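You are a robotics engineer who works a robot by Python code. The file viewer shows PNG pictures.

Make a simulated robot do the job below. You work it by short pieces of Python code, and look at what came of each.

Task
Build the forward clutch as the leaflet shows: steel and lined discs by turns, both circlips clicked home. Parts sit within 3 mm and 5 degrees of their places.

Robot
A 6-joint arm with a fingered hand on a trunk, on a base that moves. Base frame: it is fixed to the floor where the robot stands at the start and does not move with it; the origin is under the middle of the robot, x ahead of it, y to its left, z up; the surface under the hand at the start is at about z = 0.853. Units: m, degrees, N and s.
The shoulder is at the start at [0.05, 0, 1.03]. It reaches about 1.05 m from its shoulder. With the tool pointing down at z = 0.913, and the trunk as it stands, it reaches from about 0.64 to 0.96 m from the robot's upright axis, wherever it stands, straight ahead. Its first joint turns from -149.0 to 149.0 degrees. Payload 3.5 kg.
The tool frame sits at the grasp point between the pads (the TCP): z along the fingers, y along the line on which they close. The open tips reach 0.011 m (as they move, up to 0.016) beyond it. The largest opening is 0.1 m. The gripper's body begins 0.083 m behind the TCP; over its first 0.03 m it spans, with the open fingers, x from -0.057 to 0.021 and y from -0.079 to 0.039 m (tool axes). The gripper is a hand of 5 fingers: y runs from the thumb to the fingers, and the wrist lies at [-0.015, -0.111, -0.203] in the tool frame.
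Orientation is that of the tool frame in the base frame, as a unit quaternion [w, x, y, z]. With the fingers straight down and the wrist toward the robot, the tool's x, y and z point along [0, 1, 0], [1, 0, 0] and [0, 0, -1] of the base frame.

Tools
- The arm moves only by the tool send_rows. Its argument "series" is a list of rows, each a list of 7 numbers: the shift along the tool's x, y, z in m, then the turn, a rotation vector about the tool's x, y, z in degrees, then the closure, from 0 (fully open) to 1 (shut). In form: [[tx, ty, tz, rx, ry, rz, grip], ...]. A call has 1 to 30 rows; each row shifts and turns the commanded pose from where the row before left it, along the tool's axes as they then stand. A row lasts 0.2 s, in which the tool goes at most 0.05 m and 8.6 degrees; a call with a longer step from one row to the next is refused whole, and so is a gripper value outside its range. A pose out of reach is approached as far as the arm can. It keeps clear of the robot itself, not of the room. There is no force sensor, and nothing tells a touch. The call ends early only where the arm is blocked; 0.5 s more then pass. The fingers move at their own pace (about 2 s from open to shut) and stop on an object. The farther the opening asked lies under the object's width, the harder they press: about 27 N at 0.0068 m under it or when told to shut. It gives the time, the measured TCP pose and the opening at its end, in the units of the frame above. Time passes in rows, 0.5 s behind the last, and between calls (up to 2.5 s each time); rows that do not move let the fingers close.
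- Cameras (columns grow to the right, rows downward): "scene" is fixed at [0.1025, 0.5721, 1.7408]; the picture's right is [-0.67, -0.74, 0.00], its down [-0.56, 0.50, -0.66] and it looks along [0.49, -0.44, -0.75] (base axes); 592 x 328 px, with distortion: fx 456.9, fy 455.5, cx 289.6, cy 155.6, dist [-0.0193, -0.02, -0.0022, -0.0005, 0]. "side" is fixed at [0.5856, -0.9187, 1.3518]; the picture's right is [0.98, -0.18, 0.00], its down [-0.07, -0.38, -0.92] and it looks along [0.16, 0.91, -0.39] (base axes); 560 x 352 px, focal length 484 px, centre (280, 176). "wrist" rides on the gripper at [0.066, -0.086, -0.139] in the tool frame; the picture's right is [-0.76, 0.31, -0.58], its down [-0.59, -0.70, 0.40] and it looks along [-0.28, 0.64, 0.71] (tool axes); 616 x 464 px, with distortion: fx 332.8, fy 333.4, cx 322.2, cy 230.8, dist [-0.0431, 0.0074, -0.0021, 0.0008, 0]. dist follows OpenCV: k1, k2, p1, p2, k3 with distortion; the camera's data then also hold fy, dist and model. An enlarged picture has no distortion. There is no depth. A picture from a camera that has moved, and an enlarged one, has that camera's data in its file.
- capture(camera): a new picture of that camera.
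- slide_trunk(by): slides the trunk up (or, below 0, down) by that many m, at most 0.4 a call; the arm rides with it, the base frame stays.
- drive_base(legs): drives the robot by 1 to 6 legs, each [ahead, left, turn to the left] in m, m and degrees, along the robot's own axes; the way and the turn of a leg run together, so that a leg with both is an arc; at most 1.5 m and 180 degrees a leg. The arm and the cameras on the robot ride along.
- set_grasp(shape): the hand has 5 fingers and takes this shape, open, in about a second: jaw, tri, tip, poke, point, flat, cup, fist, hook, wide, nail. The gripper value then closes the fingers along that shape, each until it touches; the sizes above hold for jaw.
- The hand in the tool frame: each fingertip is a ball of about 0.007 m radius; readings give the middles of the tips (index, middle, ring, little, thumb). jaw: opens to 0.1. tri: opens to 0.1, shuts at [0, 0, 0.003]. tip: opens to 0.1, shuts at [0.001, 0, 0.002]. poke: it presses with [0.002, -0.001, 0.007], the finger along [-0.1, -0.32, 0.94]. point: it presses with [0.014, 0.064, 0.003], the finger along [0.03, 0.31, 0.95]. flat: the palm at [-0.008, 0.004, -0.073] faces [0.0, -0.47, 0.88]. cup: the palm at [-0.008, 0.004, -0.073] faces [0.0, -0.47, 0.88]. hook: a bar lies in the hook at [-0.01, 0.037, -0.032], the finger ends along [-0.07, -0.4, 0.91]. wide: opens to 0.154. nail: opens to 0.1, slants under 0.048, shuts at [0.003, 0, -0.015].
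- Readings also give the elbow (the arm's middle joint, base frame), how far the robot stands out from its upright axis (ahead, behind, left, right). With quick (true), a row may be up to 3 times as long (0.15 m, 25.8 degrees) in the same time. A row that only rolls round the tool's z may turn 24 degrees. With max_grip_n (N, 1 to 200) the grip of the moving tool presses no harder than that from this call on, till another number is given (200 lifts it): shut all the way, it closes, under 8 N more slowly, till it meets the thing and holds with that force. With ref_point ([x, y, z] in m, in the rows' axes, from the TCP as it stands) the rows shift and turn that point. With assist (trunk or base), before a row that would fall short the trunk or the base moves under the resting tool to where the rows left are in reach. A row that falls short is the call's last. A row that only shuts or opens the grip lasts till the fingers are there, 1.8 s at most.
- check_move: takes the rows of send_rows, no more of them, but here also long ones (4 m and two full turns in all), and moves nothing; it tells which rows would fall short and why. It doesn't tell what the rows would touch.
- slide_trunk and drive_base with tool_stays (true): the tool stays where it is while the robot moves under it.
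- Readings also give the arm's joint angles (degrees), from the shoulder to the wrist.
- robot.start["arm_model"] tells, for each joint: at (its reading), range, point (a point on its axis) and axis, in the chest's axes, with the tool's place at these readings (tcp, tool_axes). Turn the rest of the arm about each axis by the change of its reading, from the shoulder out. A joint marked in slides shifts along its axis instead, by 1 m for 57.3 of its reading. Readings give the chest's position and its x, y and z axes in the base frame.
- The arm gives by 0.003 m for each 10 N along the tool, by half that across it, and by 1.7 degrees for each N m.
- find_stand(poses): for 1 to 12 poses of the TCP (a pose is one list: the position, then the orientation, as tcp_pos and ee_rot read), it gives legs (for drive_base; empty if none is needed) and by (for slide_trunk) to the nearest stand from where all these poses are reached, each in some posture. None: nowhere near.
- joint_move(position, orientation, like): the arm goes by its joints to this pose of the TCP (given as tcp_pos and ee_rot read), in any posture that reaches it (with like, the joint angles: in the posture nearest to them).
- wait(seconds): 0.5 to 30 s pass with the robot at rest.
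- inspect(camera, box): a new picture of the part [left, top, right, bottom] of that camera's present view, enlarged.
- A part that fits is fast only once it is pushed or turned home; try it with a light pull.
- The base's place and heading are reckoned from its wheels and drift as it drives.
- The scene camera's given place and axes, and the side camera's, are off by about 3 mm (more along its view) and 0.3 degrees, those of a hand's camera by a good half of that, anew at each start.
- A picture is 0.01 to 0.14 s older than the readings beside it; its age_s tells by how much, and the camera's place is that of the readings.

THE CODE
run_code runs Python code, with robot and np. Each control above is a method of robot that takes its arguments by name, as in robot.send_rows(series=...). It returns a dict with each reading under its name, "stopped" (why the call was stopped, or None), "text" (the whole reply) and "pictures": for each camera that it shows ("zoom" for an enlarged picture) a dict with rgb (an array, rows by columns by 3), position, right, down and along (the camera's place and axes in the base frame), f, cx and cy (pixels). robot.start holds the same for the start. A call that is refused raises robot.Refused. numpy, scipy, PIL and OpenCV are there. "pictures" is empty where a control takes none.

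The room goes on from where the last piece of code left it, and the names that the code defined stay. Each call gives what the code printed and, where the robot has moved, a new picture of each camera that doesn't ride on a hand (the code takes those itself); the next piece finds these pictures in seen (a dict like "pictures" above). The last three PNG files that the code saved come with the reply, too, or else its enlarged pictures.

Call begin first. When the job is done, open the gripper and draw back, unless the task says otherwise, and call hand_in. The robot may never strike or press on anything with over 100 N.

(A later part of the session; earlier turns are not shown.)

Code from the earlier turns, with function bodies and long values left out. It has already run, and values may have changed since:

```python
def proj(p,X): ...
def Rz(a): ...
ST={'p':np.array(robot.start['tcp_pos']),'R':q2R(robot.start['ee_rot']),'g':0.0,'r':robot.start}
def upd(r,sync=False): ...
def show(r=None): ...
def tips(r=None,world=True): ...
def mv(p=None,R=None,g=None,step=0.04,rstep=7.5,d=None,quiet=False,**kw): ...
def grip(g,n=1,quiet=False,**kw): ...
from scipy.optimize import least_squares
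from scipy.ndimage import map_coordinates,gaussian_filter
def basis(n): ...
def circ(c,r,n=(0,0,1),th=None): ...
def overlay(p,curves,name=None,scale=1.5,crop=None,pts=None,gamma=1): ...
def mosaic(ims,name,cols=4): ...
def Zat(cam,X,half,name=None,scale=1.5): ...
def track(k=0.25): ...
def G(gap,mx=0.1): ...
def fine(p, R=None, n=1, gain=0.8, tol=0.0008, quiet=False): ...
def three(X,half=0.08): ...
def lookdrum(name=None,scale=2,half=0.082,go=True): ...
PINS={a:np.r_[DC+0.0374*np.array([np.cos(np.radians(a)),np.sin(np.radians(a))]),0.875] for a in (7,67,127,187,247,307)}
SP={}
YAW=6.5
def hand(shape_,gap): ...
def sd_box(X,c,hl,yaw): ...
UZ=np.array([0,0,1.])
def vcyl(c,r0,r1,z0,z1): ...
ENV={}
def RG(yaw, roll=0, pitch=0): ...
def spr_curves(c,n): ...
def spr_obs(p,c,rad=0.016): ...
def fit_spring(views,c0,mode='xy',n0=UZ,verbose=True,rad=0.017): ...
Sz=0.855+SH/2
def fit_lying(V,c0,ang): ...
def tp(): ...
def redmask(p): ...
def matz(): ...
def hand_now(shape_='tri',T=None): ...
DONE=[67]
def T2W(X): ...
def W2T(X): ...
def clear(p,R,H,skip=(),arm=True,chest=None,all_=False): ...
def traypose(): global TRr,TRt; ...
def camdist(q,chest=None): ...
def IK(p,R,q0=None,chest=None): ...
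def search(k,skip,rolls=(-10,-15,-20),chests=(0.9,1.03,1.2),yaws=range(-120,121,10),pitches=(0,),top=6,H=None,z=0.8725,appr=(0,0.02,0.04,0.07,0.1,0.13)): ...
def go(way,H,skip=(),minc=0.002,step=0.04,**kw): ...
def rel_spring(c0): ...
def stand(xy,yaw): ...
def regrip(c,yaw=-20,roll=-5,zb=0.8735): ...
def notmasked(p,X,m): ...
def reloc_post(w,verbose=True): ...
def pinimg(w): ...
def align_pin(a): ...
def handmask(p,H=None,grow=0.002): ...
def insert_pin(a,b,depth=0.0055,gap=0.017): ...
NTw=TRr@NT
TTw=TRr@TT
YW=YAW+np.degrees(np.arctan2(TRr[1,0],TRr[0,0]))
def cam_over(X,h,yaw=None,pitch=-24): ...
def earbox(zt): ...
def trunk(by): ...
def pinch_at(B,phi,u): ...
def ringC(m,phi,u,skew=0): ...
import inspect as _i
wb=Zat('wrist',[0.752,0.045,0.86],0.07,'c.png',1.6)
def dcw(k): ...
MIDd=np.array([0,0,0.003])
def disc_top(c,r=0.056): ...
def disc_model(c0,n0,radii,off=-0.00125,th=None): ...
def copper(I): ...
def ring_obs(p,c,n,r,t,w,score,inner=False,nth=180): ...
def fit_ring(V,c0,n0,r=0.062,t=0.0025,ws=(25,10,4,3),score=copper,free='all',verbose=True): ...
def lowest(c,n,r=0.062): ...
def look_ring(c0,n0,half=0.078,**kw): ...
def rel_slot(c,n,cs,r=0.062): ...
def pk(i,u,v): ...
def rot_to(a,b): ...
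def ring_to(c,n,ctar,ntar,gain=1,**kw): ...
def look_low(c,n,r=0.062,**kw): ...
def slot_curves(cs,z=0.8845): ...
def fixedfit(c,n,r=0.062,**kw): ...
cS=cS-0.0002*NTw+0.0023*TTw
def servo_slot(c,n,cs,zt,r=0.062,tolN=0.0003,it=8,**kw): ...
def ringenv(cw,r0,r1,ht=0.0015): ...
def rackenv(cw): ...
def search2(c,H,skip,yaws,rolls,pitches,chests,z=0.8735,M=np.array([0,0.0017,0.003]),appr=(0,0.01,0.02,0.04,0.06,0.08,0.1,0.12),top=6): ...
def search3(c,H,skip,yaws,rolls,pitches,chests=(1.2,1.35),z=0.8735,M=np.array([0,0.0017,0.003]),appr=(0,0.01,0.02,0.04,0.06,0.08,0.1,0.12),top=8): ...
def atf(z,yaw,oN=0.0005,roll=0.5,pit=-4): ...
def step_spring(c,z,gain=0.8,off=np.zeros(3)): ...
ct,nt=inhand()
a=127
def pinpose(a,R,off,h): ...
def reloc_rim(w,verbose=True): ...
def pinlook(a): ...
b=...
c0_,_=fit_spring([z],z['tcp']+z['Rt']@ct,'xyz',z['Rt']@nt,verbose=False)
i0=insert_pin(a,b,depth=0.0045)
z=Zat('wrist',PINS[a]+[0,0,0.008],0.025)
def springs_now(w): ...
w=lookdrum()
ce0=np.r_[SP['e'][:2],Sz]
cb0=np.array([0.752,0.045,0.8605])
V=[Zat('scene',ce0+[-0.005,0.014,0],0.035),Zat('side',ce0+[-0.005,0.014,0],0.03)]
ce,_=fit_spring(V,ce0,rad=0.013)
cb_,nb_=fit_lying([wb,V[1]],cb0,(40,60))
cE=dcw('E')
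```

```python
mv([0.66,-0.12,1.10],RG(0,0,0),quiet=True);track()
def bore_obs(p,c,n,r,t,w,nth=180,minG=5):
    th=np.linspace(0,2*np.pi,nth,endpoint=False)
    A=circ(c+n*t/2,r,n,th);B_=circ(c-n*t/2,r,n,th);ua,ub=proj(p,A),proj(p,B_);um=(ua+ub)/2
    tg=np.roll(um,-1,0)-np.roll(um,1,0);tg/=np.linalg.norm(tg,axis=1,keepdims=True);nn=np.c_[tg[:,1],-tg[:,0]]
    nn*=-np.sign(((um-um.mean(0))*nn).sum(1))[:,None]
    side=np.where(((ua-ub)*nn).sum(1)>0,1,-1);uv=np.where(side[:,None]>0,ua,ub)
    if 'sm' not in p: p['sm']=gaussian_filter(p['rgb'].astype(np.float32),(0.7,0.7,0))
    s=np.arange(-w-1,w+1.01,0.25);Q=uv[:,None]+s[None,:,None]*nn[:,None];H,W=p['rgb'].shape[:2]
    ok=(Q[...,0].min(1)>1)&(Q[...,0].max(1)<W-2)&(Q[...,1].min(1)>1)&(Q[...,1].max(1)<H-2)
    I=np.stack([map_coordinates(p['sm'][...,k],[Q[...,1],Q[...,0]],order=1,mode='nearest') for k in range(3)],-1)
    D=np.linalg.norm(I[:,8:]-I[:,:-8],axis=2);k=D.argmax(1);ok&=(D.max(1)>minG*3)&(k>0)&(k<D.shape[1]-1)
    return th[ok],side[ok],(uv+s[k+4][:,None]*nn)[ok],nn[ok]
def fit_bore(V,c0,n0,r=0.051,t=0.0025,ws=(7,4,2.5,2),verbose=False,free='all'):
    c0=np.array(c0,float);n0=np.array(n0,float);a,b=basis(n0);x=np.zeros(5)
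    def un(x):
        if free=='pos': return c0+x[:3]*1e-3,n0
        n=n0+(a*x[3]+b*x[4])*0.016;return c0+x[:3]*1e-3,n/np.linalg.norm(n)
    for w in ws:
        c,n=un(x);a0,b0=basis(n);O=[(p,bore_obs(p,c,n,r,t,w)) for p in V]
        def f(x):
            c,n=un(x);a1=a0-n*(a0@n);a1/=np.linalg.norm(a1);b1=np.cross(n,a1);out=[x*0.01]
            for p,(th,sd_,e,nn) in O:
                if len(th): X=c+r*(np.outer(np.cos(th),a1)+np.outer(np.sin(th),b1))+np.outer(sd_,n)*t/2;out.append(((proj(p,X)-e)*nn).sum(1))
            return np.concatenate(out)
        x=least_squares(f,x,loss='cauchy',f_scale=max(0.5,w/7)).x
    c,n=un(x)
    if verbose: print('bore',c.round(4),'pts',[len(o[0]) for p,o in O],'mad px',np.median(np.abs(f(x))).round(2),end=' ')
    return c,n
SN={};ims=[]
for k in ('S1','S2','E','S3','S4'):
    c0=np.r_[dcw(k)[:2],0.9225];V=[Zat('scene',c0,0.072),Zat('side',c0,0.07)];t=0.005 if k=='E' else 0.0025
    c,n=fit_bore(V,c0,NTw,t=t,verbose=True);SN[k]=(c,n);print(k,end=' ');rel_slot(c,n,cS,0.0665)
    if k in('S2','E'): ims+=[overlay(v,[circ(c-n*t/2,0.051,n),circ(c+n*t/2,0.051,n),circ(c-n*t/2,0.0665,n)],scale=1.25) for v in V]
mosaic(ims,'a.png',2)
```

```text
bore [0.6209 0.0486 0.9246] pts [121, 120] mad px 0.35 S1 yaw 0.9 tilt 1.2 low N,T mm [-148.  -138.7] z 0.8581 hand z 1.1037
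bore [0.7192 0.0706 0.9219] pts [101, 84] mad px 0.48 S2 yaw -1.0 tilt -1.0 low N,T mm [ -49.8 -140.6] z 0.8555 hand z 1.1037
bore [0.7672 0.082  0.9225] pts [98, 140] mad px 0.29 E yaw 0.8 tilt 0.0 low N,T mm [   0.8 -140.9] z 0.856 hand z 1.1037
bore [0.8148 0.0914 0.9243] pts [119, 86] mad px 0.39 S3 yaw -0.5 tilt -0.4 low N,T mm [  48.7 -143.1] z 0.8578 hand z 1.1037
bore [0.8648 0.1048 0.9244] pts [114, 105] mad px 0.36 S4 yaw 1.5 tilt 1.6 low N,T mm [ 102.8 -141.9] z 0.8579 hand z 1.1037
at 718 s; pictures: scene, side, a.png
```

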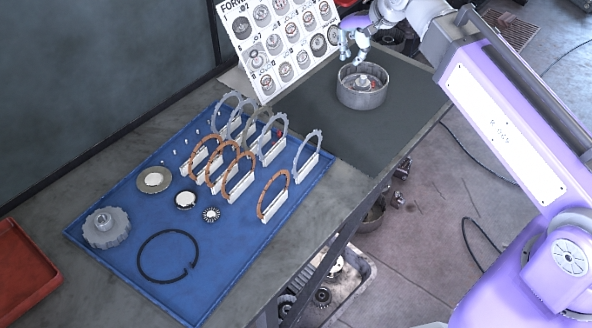

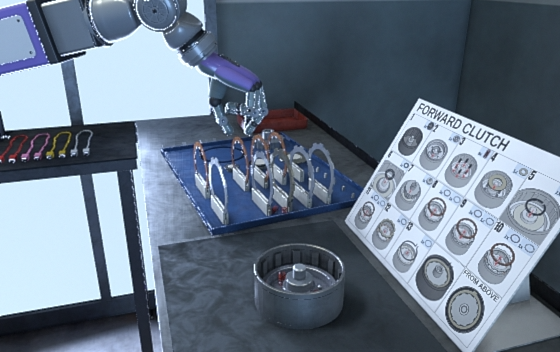

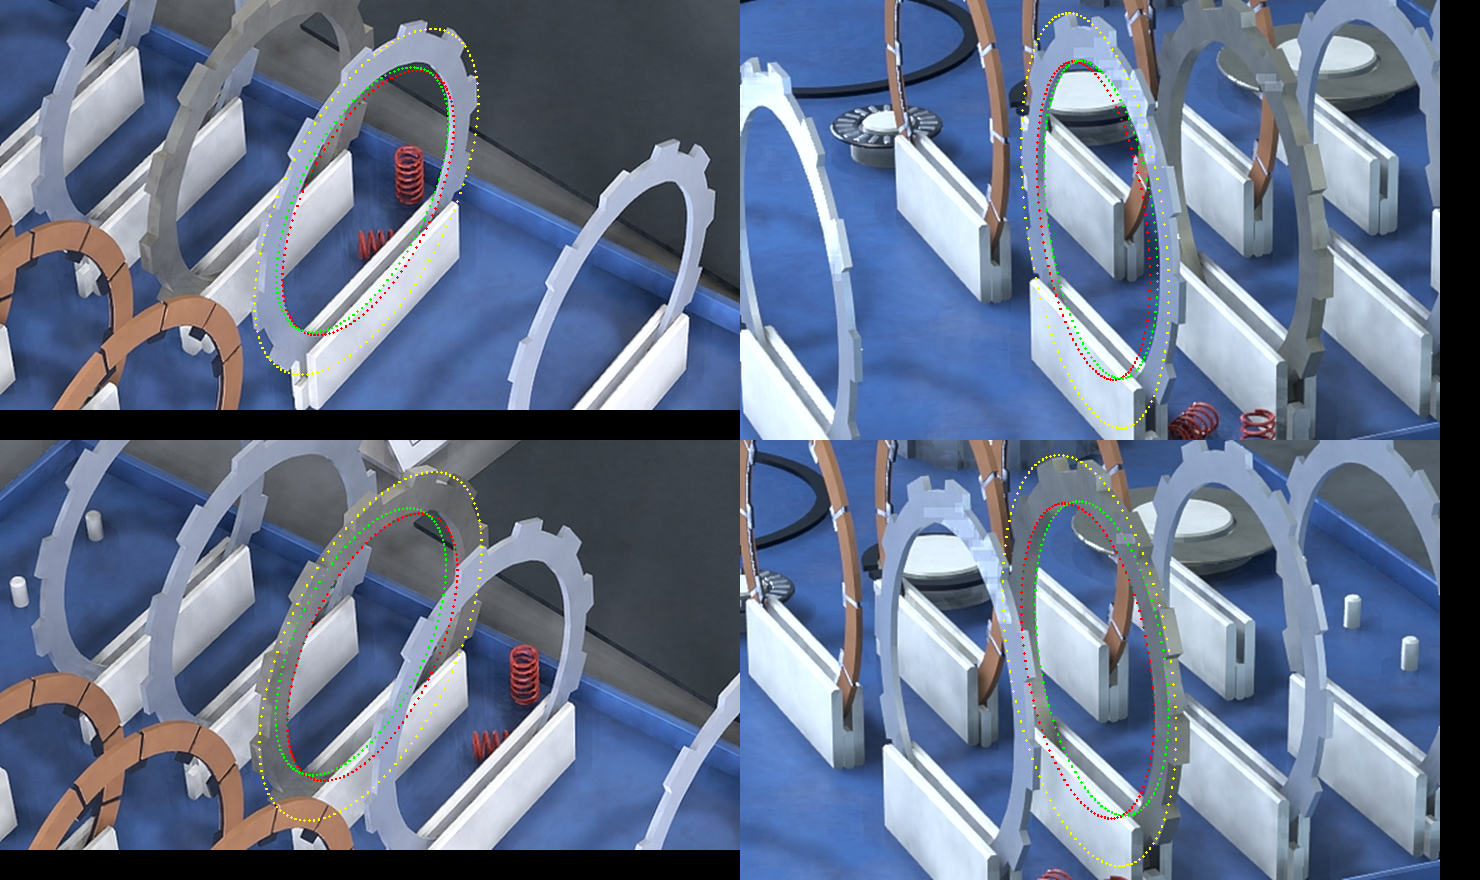

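```python
def bore_score(V,c,n,r,t):
    s=0
    for p in V:
        th,sd_,e,nn=bore_obs(p,c,n,r,t,2);a1,b1=basis(n);X=c+r*(np.outer(np.cos(th),a1)+np.outer(np.sin(th),b1))+np.outer(sd_,n)*t/2
        s+=np.exp(-((((proj(p,X)-e)*nn).sum(1))/0.7)**2).sum()
    return s
VV={}
for k in ('S1','S2','E','S4'):
    c0=SN[k][0];V=VV[k]=[Zat('scene',c0,0.072),Zat('side',c0,0.07)];t=0.005 if k=='E' else 0.0025
    for r in (0.0505,0.051,0.0515,0.052,0.0525,0.053):
        c,n=fit_bore(V,np.r_[c0[:2],0.9232],NTw,r=r,t=t);print(k,r,int(bore_score(V,c,n,r,t)),end=' ');rel_slot(c,n,cS,0.0665)
```

```text
S1 0.0505 136 yaw 1.1 tilt 1.0 low N,T mm [-148.1 -138.2] z 0.8577 hand z 1.1037
S1 0.051 145 yaw 0.9 tilt 1.2 low N,T mm [-148.  -138.7] z 0.8582 hand z 1.1037
S1 0.0515 147 yaw 0.6 tilt 1.2 low N,T mm [-148.  -139.7] z 0.8579 hand z 1.1037
S1 0.052 174 yaw 0.1 tilt 0.0 low N,T mm [-149.8 -140.8] z 0.8558 hand z 1.1037
S1 0.0525 200 yaw 0.1 tilt 0.2 low N,T mm [-149.5 -140.9] z 0.8553 hand z 1.1037
S1 0.053 169 yaw 0.1 tilt 0.4 low N,T mm [-149.2 -140.6] z 0.855 hand z 1.1037
S2 0.0505 146 yaw 0.5 tilt -2.5 low N,T mm [ -51.3 -142.9] z 0.8576 hand z 1.1037
S2 0.051 155 yaw -0.9 tilt -1.2 low N,T mm [ -48.  -143.1] z 0.8563 hand z 1.1037
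S2 0.0515 161 yaw -0.6 tilt -1.1 low N,T mm [ -48.1 -142.6] z 0.8563 hand z 1.1037
S2 0.052 180 yaw -0.1 tilt -1.8 low N,T mm [ -49.5 -142.1] z 0.8557 hand z 1.1037
S2 0.0525 206 yaw 0.1 tilt -1.8 low N,T mm [ -49.6 -141.9] z 0.8554 hand z 1.1037
S2 0.053 170 yaw -0.0 tilt -1.4 low N,T mm [ -49.1 -141.4] z 0.8553 hand z 1.1037
E 0.0505 141 yaw 1.1 tilt -0.0 low N,T mm [   0.9 -140.4] z 0.8562 hand z 1.1037
E 0.051 147 yaw 0.9 tilt 0.1 low N,T mm [   1. -141.] z 0.856 hand z 1.1037
E 0.0515 137 yaw 0.5 tilt 0.4 low N,T mm [   1.2 -141.7] z 0.8561 hand z 1.1037
E 0.052 165 yaw 0.3 tilt 0.1 low N,T mm [   0.5 -142.2] z 0.8558 hand z 1.1037
E 0.0525 188 yaw 0.1 tilt -0.1 low N,T mm [   0.1 -142.6] z 0.8553 hand z 1.1037
E 0.053 150 yaw -0.1 tilt -0.0 low N,T mm [   0.1 -142.6] z 0.8549 hand z 1.1037
S4 0.0505 133 yaw 1.0 tilt 1.5 low N,T mm [ 103.2 -142.5] z 0.8574 hand z 1.1037
S4 0.051 132 yaw 0.6 tilt 2.0 low N,T mm [ 103.4 -143. ] z 0.858 hand z 1.1037
S4 0.0515 146 yaw 0.0 tilt 1.4 low N,T mm [ 102.5 -143.9] z 0.857 hand z 1.1037
S4 0.052 169 yaw -0.1 tilt 0.9 low N,T mm [ 101.6 -144.1] z 0.8563 hand z 1.1037
S4 0.0525 171 yaw -0.1 tilt 0.5 low N,T mm [ 100.8 -144.2] z 0.856 hand z 1.1037
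S4 0.053 143 yaw 0.5 tilt 0.4 low N,T mm [ 100.2 -143.5] z 0.8559 hand z 1.1037
at 718 s; pictures: 1405_zoom.png, 1406_zoom.png, 1407_zoom.png
```

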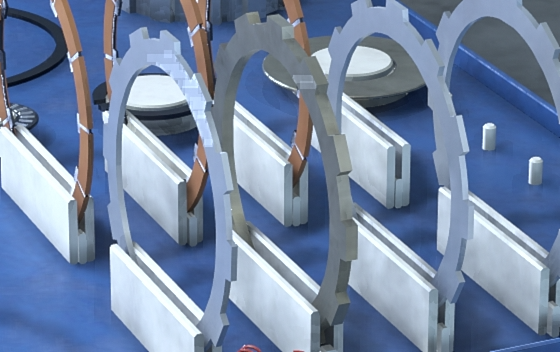

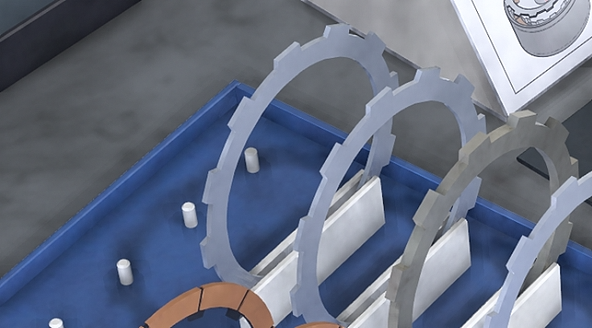

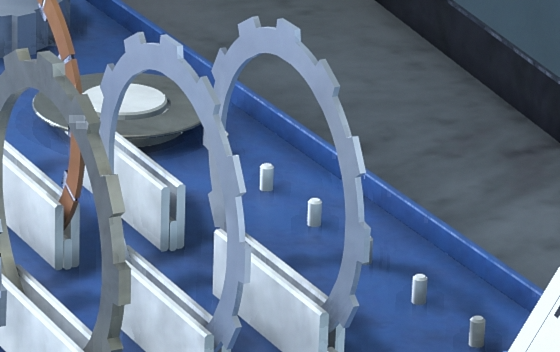

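```python
RB=0.0525
for k,o in (('S1',-0.1498),('S2',-0.0498),('E',0.0001),('S3',0.050),('S4',0.100)):
    c0=np.r_[cS[:2],0.922]+o*NTw-0.142*TTw;SN[k]=(c0,NTw)
    ENV[k]=ringenv(c0,RB,0.0665,0.0026 if k=='E' else 0.002)
    ct_=W2T(np.r_[c0[:2],0.870][None])[0]
    ENV['rack'+k]=(lambda ct_,hw:(lambda X:sd_box(X,ct_,np.array([hw,0.047,0.0153]),YAW)))(ct_,0.0071 if k=='E' else 0.0058)
cE=SN['E'][0]
V=[Zat('scene',ce0+[-0.005,0.014,0],0.035),Zat('side',ce0+[-0.005,0.014,0],0.03)]
ce,_=fit_spring(V,ce,rad=0.013)
cb_,nb_=fit_lying([V[1]],np.r_[cb_[:2],0.8605],(45,55))
for nm,X in (('e',ce),('b',cb_)): print(nm,X,np.round([(X-cE)@NTw*1000,(X-cE)@TTw*1000],1))
mosaic([overlay(v,spr_curves(ce,UZ)+spr_curves(cb_,nb_),scale=1.3) for v in V],'a.png',2)
X=np.array([cE*[1,1,0]+[0,0,0.862]-t*TTw for t in np.arange(0.06,0.09,0.001)]);print('rim at T',-(0.06+0.001*np.argmin(ENV['rimR'](W2T(X)))))
def search4(c,H,skip,yaws,rolls,pitches,chest=1.19,z=0.8735,M=np.array([0,0.0017,0.003]),appr=(0,0.01,0.02,0.04,0.07,0.1),top=6,ad=UZ):
    out=[]
    for yaw in yaws:
        for roll in rolls:
            for pit in pitches:
                R=RG(yaw,roll,pit);p=np.r_[c[:2],z]-R@M
                cl=min(clear(p+ad*dz,R,H,skip=skip+('table',),chest=[0,0,chest]) for dz in appr);out.append((cl[0],yaw,roll,pit,cl[1:],p,R))
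    out.sort(key=lambda o:-o[0]);n=0
    for o in out[:60]:
        q,ok=IK(o[5],o[6],chest=[0,0,chest])
        if ok: print(o[:5],q[3:]);n+=1
        if n>=top: break
print('tri, S2 out');search4(ce,hand('tri',0.018),('spe','spb','S2'),range(-120,101,10),(-8,0,8,15),(-10,0,10),z=0.8745)
print('tri, S2 in');search4(ce,hand('tri',0.018),('spe','spb'),range(-120,101,10),(-8,0,8,15,25),(-10,0,10),z=0.8745,top=3)
```

```text
spring [0.7616 0.0151 0.8658] axis [0. 0. 1.] views 2 mad mm 0.21
lying [0.7501 0.0324 0.8605] -21.9 2.19
e [0.7616 0.0151 0.8658] [-20.7 -62.6]
b [0.7501 0.0324 0.8605] [-27.8 -43.1]
rim at T -0.075
tri, S2 out
(0.0012, -70, 0, 10, ('E', (8, 11, -91))) [ 11.3 -48.1 -77.2  93.6]
(0.0006, -60, 8, 10, ('rimR', (-9, 16, 4))) [  8.5 -48.3 -61.5  91.4]
(0.0005, -90, 8, 10, ('rimR', (-9, 16, 4))) [ 12.7 -47.5 -86.  112.3]
(0.0005, -80, 8, 10, ('rimR', (-9, 16, 4))) [ 11.2 -48.7 -78.2 105.8]
(0.0005, -70, 8, 10, ('rimR', (-9, 16, 4))) [  9.8 -49.  -70.   99. ]
(-0.0004, -60, 15, 10, ('rimR', (-9, 16, 4))) [  7.3 -49.1 -54.5  96.2]
tri, S2 in
(-0.0036, -40, 0, -10, ('S2', (-23, -16, -41))) [ 10.  -20.9 -63.4  51. ]
(-0.0037, -40, -8, -10, ('E', (9, 17, -4))) [ 11.1 -25.8 -69.3  49.6]
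(-0.0042, 100, 0, 10, ('E', (-11, 30, -84))) [  16.9   44.   -97.1 -110.7]
at 718 s; pictures: a.png
```

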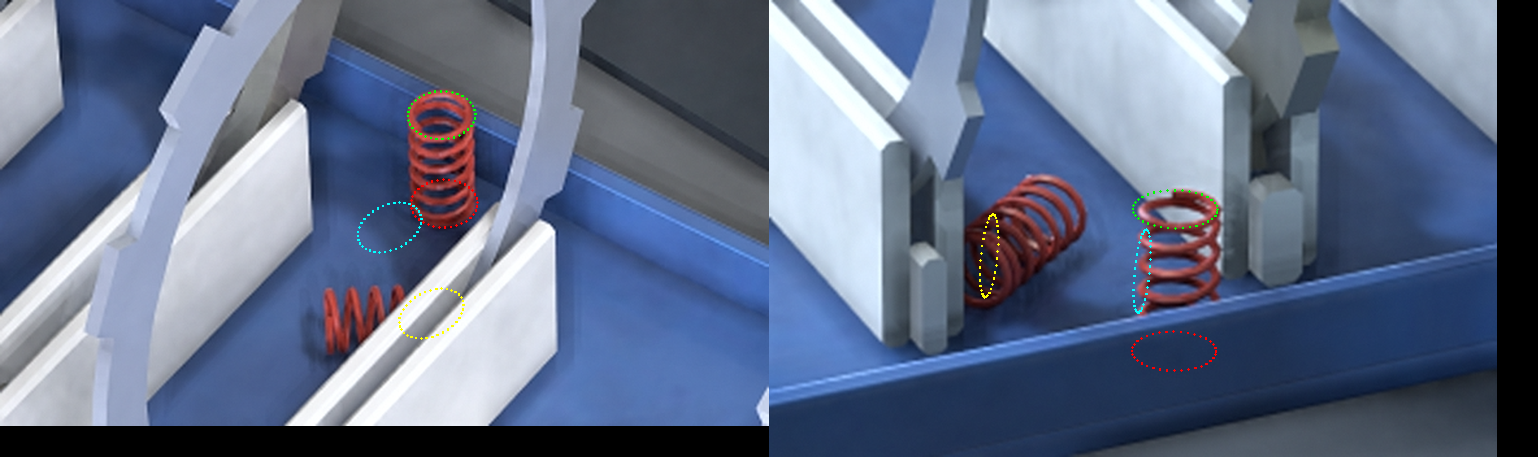

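```python
def look_steel(c,n,t=0.0025,ws=(7,4,2.5,2)):
    V=[Zat('scene',c,0.072),Zat('side',c,0.07)];c,n=fit_bore(V,c,n,r=RB,t=t,ws=ws);return c,n,V
def ov_steel(V,c,n,t=0.0025,sc=1.2): return [overlay(v,[circ(c-n*t/2,RB,n),circ(c+n*t/2,RB,n)],scale=sc,pts=tips()[[0,1,4]]) for v in V]
c,n,V=look_steel(SN['S2'][0],NTw);rel_slot(c,n,cS,0.0665)
grip(G(0.022),2,quiet=True);Hd=hand_now();Rd=RG(YW,0,0)
up=UZ-n*n[2];gp_=c+0.0568*up;pg=gp_-Rd@MIDd
go([(np.array([0.70,0.04,1.07]),Rd),(pg+[0,0,0.025],Rd)],Hd,skip=('S2',));track()
mv(pg,Rd,step=0.008,quiet=True);fine(pg,Rd,n=2,gain=0.6)
print('tips off plane',np.round((tips()[[0,1,4]]-c)@n*1000,1),'radius',np.round(np.linalg.norm(np.cross(tips()[[0,1,4]]-c,n),axis=1)*1000,1))
V=three(gp_,0.04);mosaic(ov_steel(V,c,n,sc=1),'a.png',2)
```

```text
yaw 0.1 tilt -1.8 low N,T mm [ -49.7 -141.9] z 0.8554 hand z 1.1037
path clearance (0.0219, 'E', (8, 18, 4), array([0.722, 0.07 , 1.007])) IK bad [] 0 end q [ -2.9  91.6   0.    5.1   7.9 -55.3 -13.2]
fine err mm [ 0.   1.6 -1.4] rot [0.07 0.31 0.35]
tips off plane [ 18.8  18.8 -18. ] radius [55.5 55.  54.3]
at 724 s; pictures: scene, side, a.png
```

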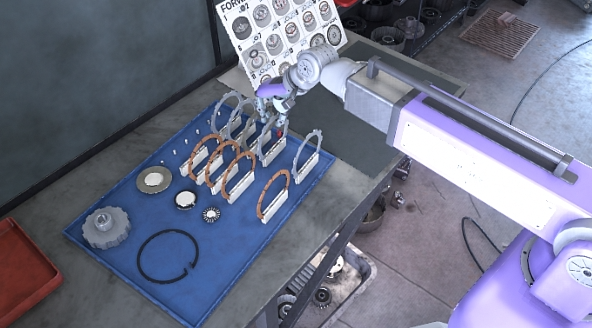

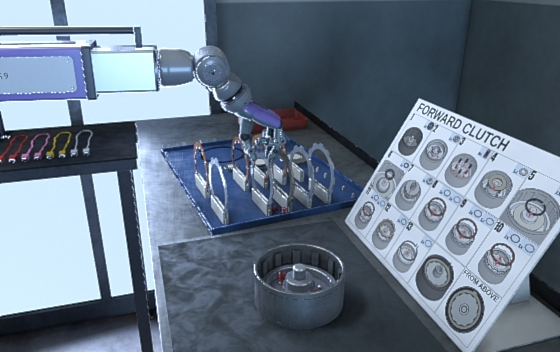

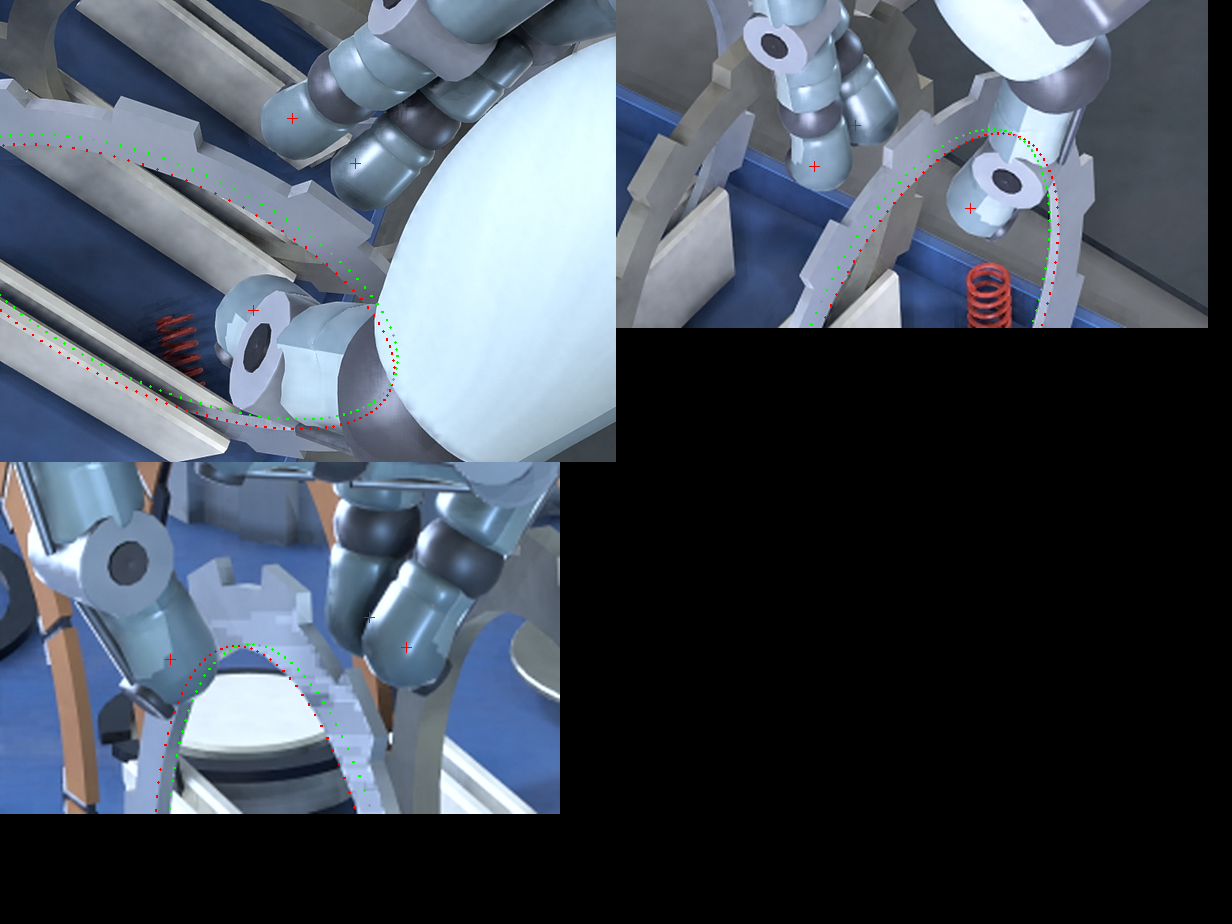

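```python
mv(d=[0,0,0.0012]-0.001*TTw,quiet=True)
for i in range(3): grip(1,1,max_grip_n=15,quiet=True)
tp();c,n,V=look_steel(c,n);rel_slot(c,n,cS,0.0665)
def tipinfo(c,n): print('tips off plane',np.round((tips()[[0,1,4]]-c)@n*1000,1),'radius',np.round(np.linalg.norm(np.cross(tips()[[0,1,4]]-c,n),axis=1)*1000,1))
tipinfo(c,n)
mv(d=[0,0,0.012],step=0.003,quiet=True);c,n,V=look_steel(c+[0,0,0.012],n);rel_slot(c,n,cS,0.0665);tipinfo(c,n)
mv(d=[0,0,0.03],step=0.008,quiet=True);c,n,V=look_steel(c+[0,0,0.03],n);rel_slot(c,n,cS,0.0665);tipinfo(c,n)
mosaic(ov_steel(V,c,n),'a.png',2)
```

```text
727.2 gap 0.0008 idx [7.8 5.2 1.4] thumb [-0.4 -6.7  2.6] mid [-8.6  4.7  3.1]
yaw -0.1 tilt -1.2 low N,T mm [ -49.4 -145.6] z 0.8561 hand z 0.9825
tips off plane [ 5.8  5.5 -6. ] radius [59.8 57.1 57.3]
yaw -0.1 tilt -1.2 low N,T mm [ -49.1 -145.2] z 0.869 hand z 0.9954
tips off plane [ 7.2  6.8 -4.7] radius [60.  57.1 57.4]
yaw 5.4 tilt 0.0 low N,T mm [ -47.3 -143. ] z 0.8973 hand z 1.0226
tips off plane [ 7.5  6.2 -5.8] radius [59.3 55.9 55.5]
at 730 s; pictures: scene, side, a.png
```

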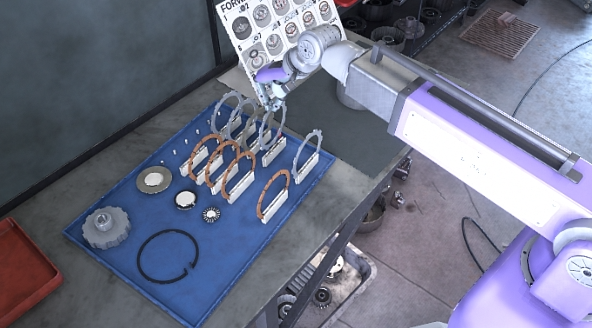

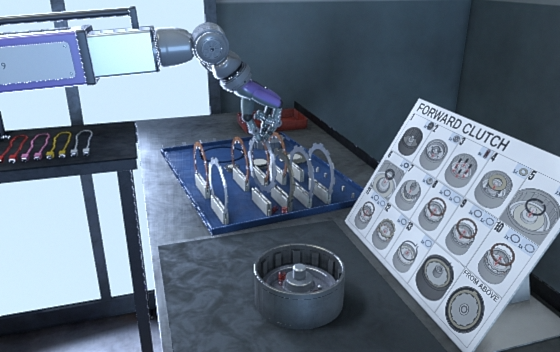

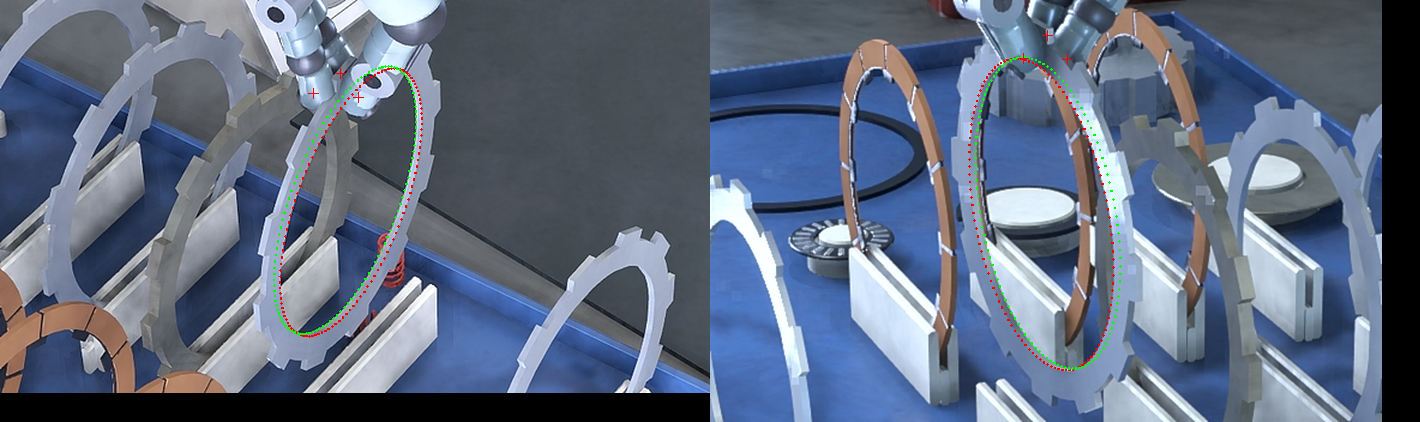

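```python
for i in range(2):
    c,n,V=look_steel(c,n,ws=(10,7,4,2.5,2));rel_slot(c,n,cS,0.0665);tipinfo(c,n);tp()
    if i==0: upd(robot.wait(seconds=2))
top=ST['mp']
mosaic(ov_steel(V,c,n,sc=1)+[Zat('wrist',top,0.03)['rgb'],Zat('side',top,0.025)['rgb']],'a.png',2)
```

```text
yaw 5.4 tilt 0.0 low N,T mm [ -47.3 -142.9] z 0.8973 hand z 1.0226
tips off plane [ 7.6  6.3 -5.8] radius [59.3 55.9 55.5]
729.6 gap 0.0 idx [8.5 4.7 0.2] thumb [-1.5 -7.8  3.3] mid [-8.4  4.9  3.3]
yaw 4.7 tilt 0.4 low N,T mm [ -46.3 -143.3] z 0.8973 hand z 1.0226
tips off plane [ 7.3  6.1 -5.9] radius [59.4 56.4 55.5]
731.6 gap 0.0 idx [8.5 4.7 0.2] thumb [-1.5 -7.8  3.3] mid [-10.2   4.9   2.9]
at 732 s; pictures: scene, side, a.png
```

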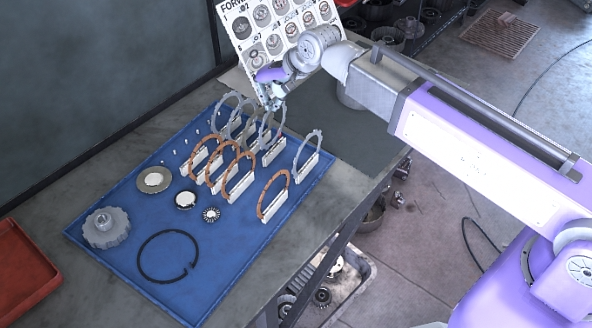

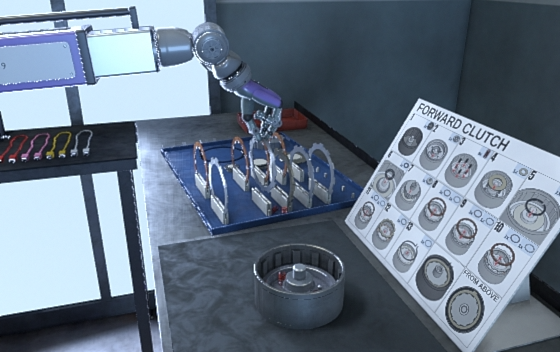

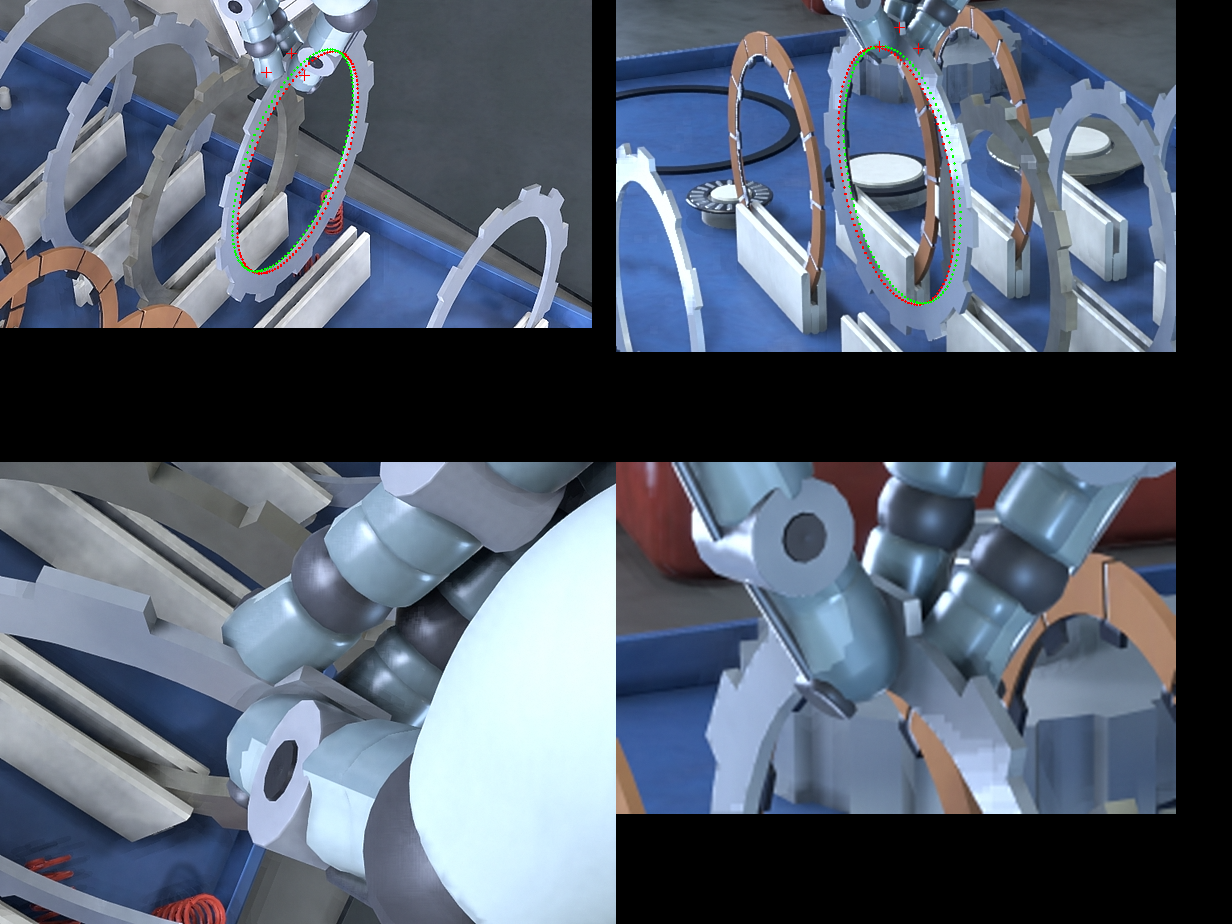

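```python
cs4=cS+0.1001*NTw
mv(d=[0,0,0.108],step=0.02,quiet=True);c=c+[0,0,0.108]
ctar=np.r_[cs4[:2],c[2]];p1,R1=ring_to(c,n,ctar,NTw);mv(p1,R1,step=0.02,quiet=True);track();c=ctar
c,n,V=look_steel(c,NTw,ws=(14,10,7,4,2.5,2));rel_slot(c,n,cs4,0.0665);tipinfo(c,n)
ctar=np.r_[cs4[:2],0.8855+0.0665+0.012];p1,R1=ring_to(c,n,ctar,NTw);mv(p1,R1,step=0.02,quiet=True)
c,n,V=look_steel(ctar,NTw,ws=(14,10,7,4,2.5,2));rel_slot(c,n,cs4,0.0665);tipinfo(c,n)
mosaic(ov_steel(V,c,n),'a.png',2)
```

```text
yaw -1.1 tilt 0.5 low N,T mm [0.2 1.6] z 1.0052 hand z 1.132
tips off plane [ 8.7  7.8 -4.4] radius [61.  57.7 57.1]
yaw 0.1 tilt 0.2 low N,T mm [ 0.2 -3.8] z 0.8998 hand z 1.0263
tips off plane [ 6.6  5.7 -6.9] radius [60.9 57.5 58.1]
at 738 s; pictures: scene, side, a.png
```

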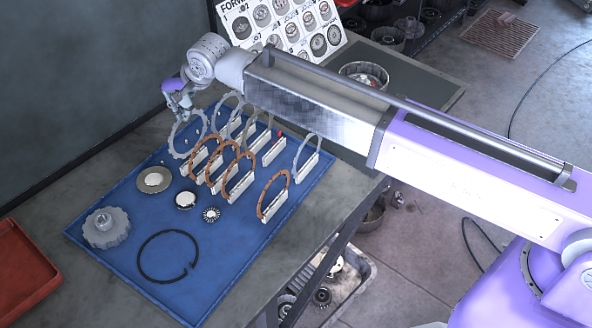

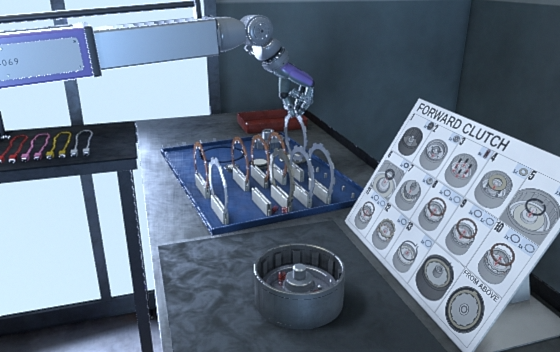

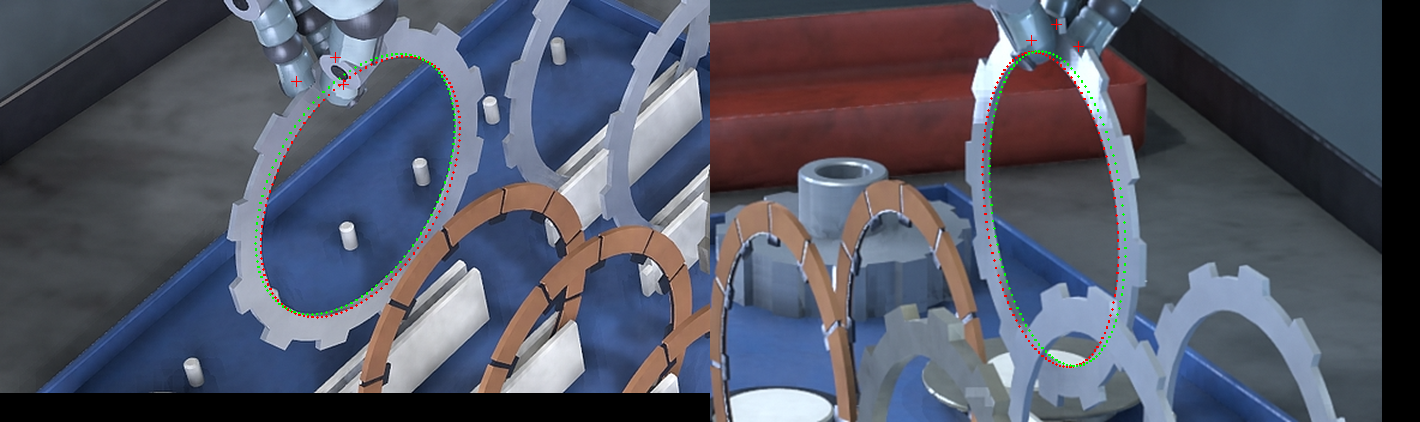

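```python
def servo2(look,c,n,cs,zt,r,tolN=0.0003,it=9):
    for i in range(it):
        c,n,V=look(c,n);b=rel_slot(c,n,cs,r);e=cs-b;eN,eT,eZ=e@NTw,e@TTw,zt-b[2]
        if abs(eN)<tolN and abs(eT)<0.003 and abs(eZ)<0.0008: return c,n,True
        d=eN*0.6*NTw+(eT*TTw if abs(eT)>0.002 else 0)+UZ*eZ*(0.8 if abs(eZ)>0.004 else 0.6)
        mv(d=d,step=0.004,quiet=True);c=c+d
    return c,n,False
def enter(look,c,n,cs,r,steps=(0.002,0.0015,0.0015,0.003)):
    c,n,V=look(c,n);b=lowest(c,n,r)
    for s in steps:
        z0=b[2];e=(cs-b)@NTw if b[2]>0.8845 else 0
        mv(d=[0,0,-s]+0.5*e*NTw,step=0.001,quiet=True);c,n,V=look(c-[0,0,s*0.7],n);b=rel_slot(c,n,cs,r)
        if 0.884<b[2]<0.8862 and z0-b[2]<0.0004 and z0<0.8862: print('stuck');return c,n,V,False
    return c,n,V,True
c,n,ok=servo2(look_steel,c,n,cs4+0.001*TTw,0.8868,0.0665);print(ok)
if ok:
    c,n,V,ok=enter(look_steel,c,n,cs4,0.0665);tipinfo(c,n)
    b=lowest(c,n,0.0665);mosaic(ov_steel(V,c,n,sc=1)+[Zat('wrist',b+[0,0,0.01],0.04)['rgb']],'a.png',2)
```

```text
yaw 0.0 tilt 0.3 low N,T mm [ 0.3 -4.9] z 0.8998 hand z 1.0263
yaw 1.2 tilt 0.2 low N,T mm [-0.1  0.8] z 0.8897 hand z 1.0167
yaw 1.2 tilt 0.3 low N,T mm [1.  1.4] z 0.8879 hand z 1.0135
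yaw -1.7 tilt 0.2 low N,T mm [-0.   0.8] z 0.8863 hand z 1.012
True
yaw -1.9 tilt -0.1 low N,T mm [-0.3  1.6] z 0.8857 hand z 1.011
yaw -2.0 tilt 0.1 low N,T mm [-0.3  1.9] z 0.8857 hand z 1.0109
stuck
tips off plane [ 6.5  7.2 -5. ] radius [58.7 56.1 57.4]
at 742 s; pictures: scene, side, a.png
```

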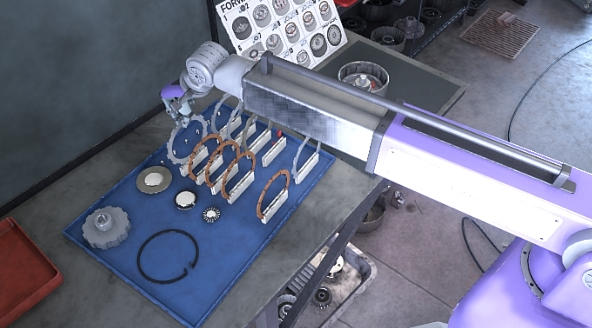

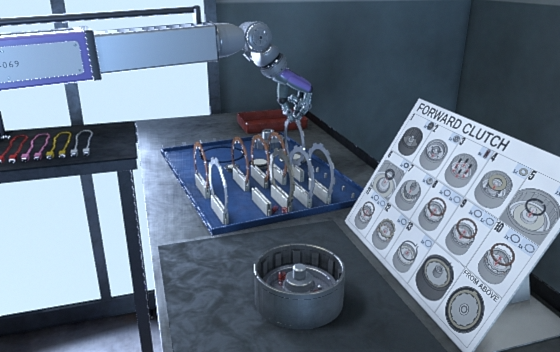

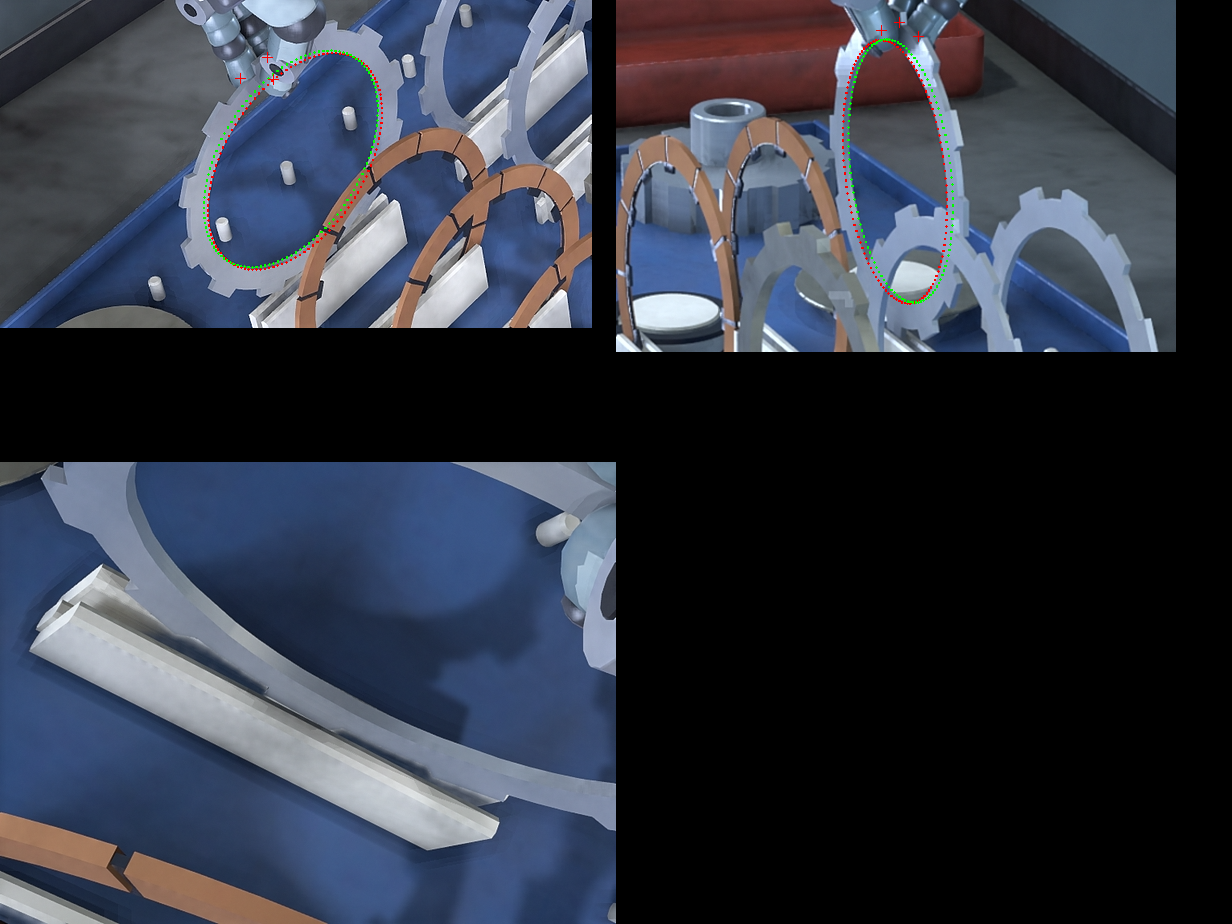

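```python
def servo2(look,c,n,cs,zt,r,tolN=0.0003,it=10,tolY=0.9):
    for i in range(it):
        c,n,V=look(c,n);b=rel_slot(c,n,cs,r);e=cs-b;eN,eT,eZ=e@NTw,e@TTw,zt-b[2];ey=YW-np.degrees(np.arctan2(n[1],n[0]))
        if abs(eN)<tolN and abs(eT)<0.003 and abs(eZ)<0.0008 and abs(ey)<tolY: return c,n,True
        d=eN*0.6*NTw+(eT*TTw if abs(eT)>0.002 else 0)+UZ*eZ*(0.8 if abs(eZ)>0.004 else 0.6)
        Q=Rz(ey*0.8 if abs(ey)>0.6 else 0)
        mv(b+d+Q@(ST['p']-b),Q@ST['R'],step=0.004,quiet=True);c=c+d;n=Q@n
    return c,n,False
mv(d=[0,0,0.0045],step=0.002,quiet=True)
c,n,ok=servo2(look_steel,c,n,cs4+0.001*TTw+0.0001*NTw,0.8870,0.0665);print(ok)
if ok:
    c,n,V,ok=enter(look_steel,c,n,cs4+0.0001*NTw,0.0665);tipinfo(c,n)
    b=lowest(c,n,0.0665);mosaic(ov_steel(V,c,n,sc=1)+[Zat('wrist',b+[0,0,0.01],0.04)['rgb']],'a.png',2)
```

```text
yaw -1.4 tilt 0.1 low N,T mm [-0.3  0.9] z 0.8857 hand z 1.012
yaw -0.6 tilt -0.2 low N,T mm [0.  1.2] z 0.8869 hand z 1.0142
True
yaw -0.5 tilt -0.3 low N,T mm [-0.3  1.8] z 0.8858 hand z 1.0113
yaw -0.5 tilt -0.1 low N,T mm [-0.3  2.4] z 0.8858 hand z 1.0121
stuck
tips off plane [ 6.4  7.2 -4.9] radius [60.2 57.4 58.5]
at 745 s; pictures: scene, side, a.png
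```

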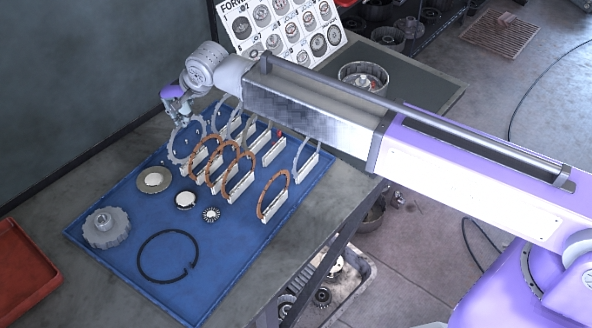

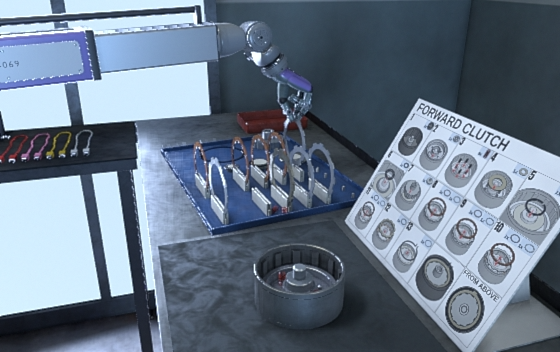

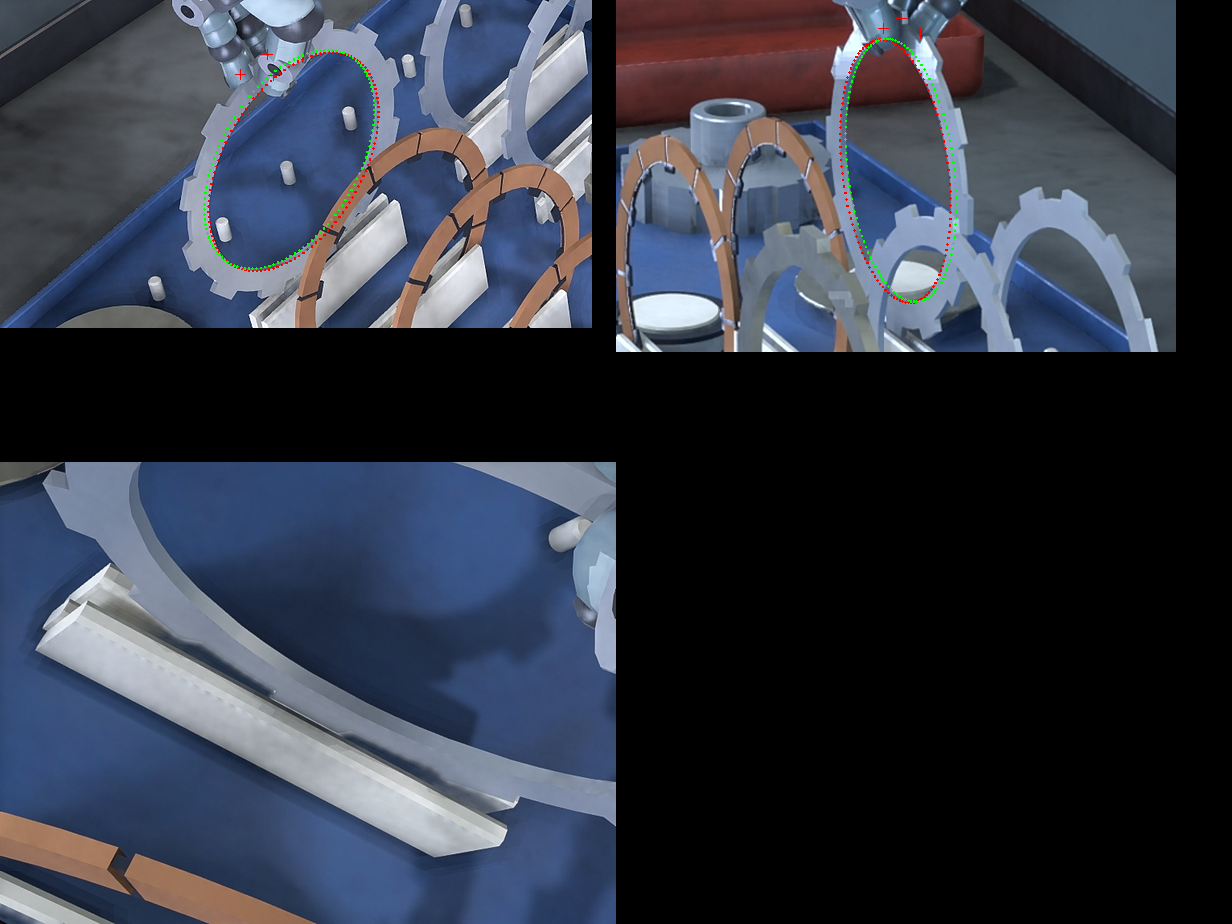

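```python
z0_=Zat('wrist',b,0.015)
mv(d=[0,0,0.0055],step=0.002,quiet=True)
c,n,ok=servo2(look_steel,c,n,cs4+0.001*TTw+0.0006*NTw,0.8870,0.0665,tolN=0.00025);print(ok)
if ok:
    c,n,V,ok=enter(look_steel,c,n,cs4+0.0006*NTw,0.0665);tipinfo(c,n)
    b=lowest(c,n,0.0665);mosaic(ov_steel(V,c,n,sc=1)+[z0_['rgb'],Zat('wrist',b+[0,0,0.01],0.04)['rgb']],'a.png',2)
```

```text
yaw -0.5 tilt -0.2 low N,T mm [-0.5  0.9] z 0.8889 hand z 1.0161
yaw -0.4 tilt -0.1 low N,T mm [-0.5  0.9] z 0.8895 hand z 1.0157
yaw -0.5 tilt -0.0 low N,T mm [-0.2  0.7] z 0.8875 hand z 1.0137
True
yaw -0.5 tilt 0.0 low N,T mm [0.4 1.9] z 0.8857 hand z 1.0098
yaw -0.5 tilt -0.1 low N,T mm [0.1 1.5] z 0.8838 hand z 1.0095
yaw -0.5 tilt -0.1 low N,T mm [-0.4  1.7] z 0.8816 hand z 1.0078
yaw -0.5 tilt -0.2 low N,T mm [-0.4  1.4] z 0.8788 hand z 1.0048
tips off plane [ 5.9  6.7 -5.4] radius [59.9 57.  58.1]
at 750 s; pictures: scene, side, a.png
```

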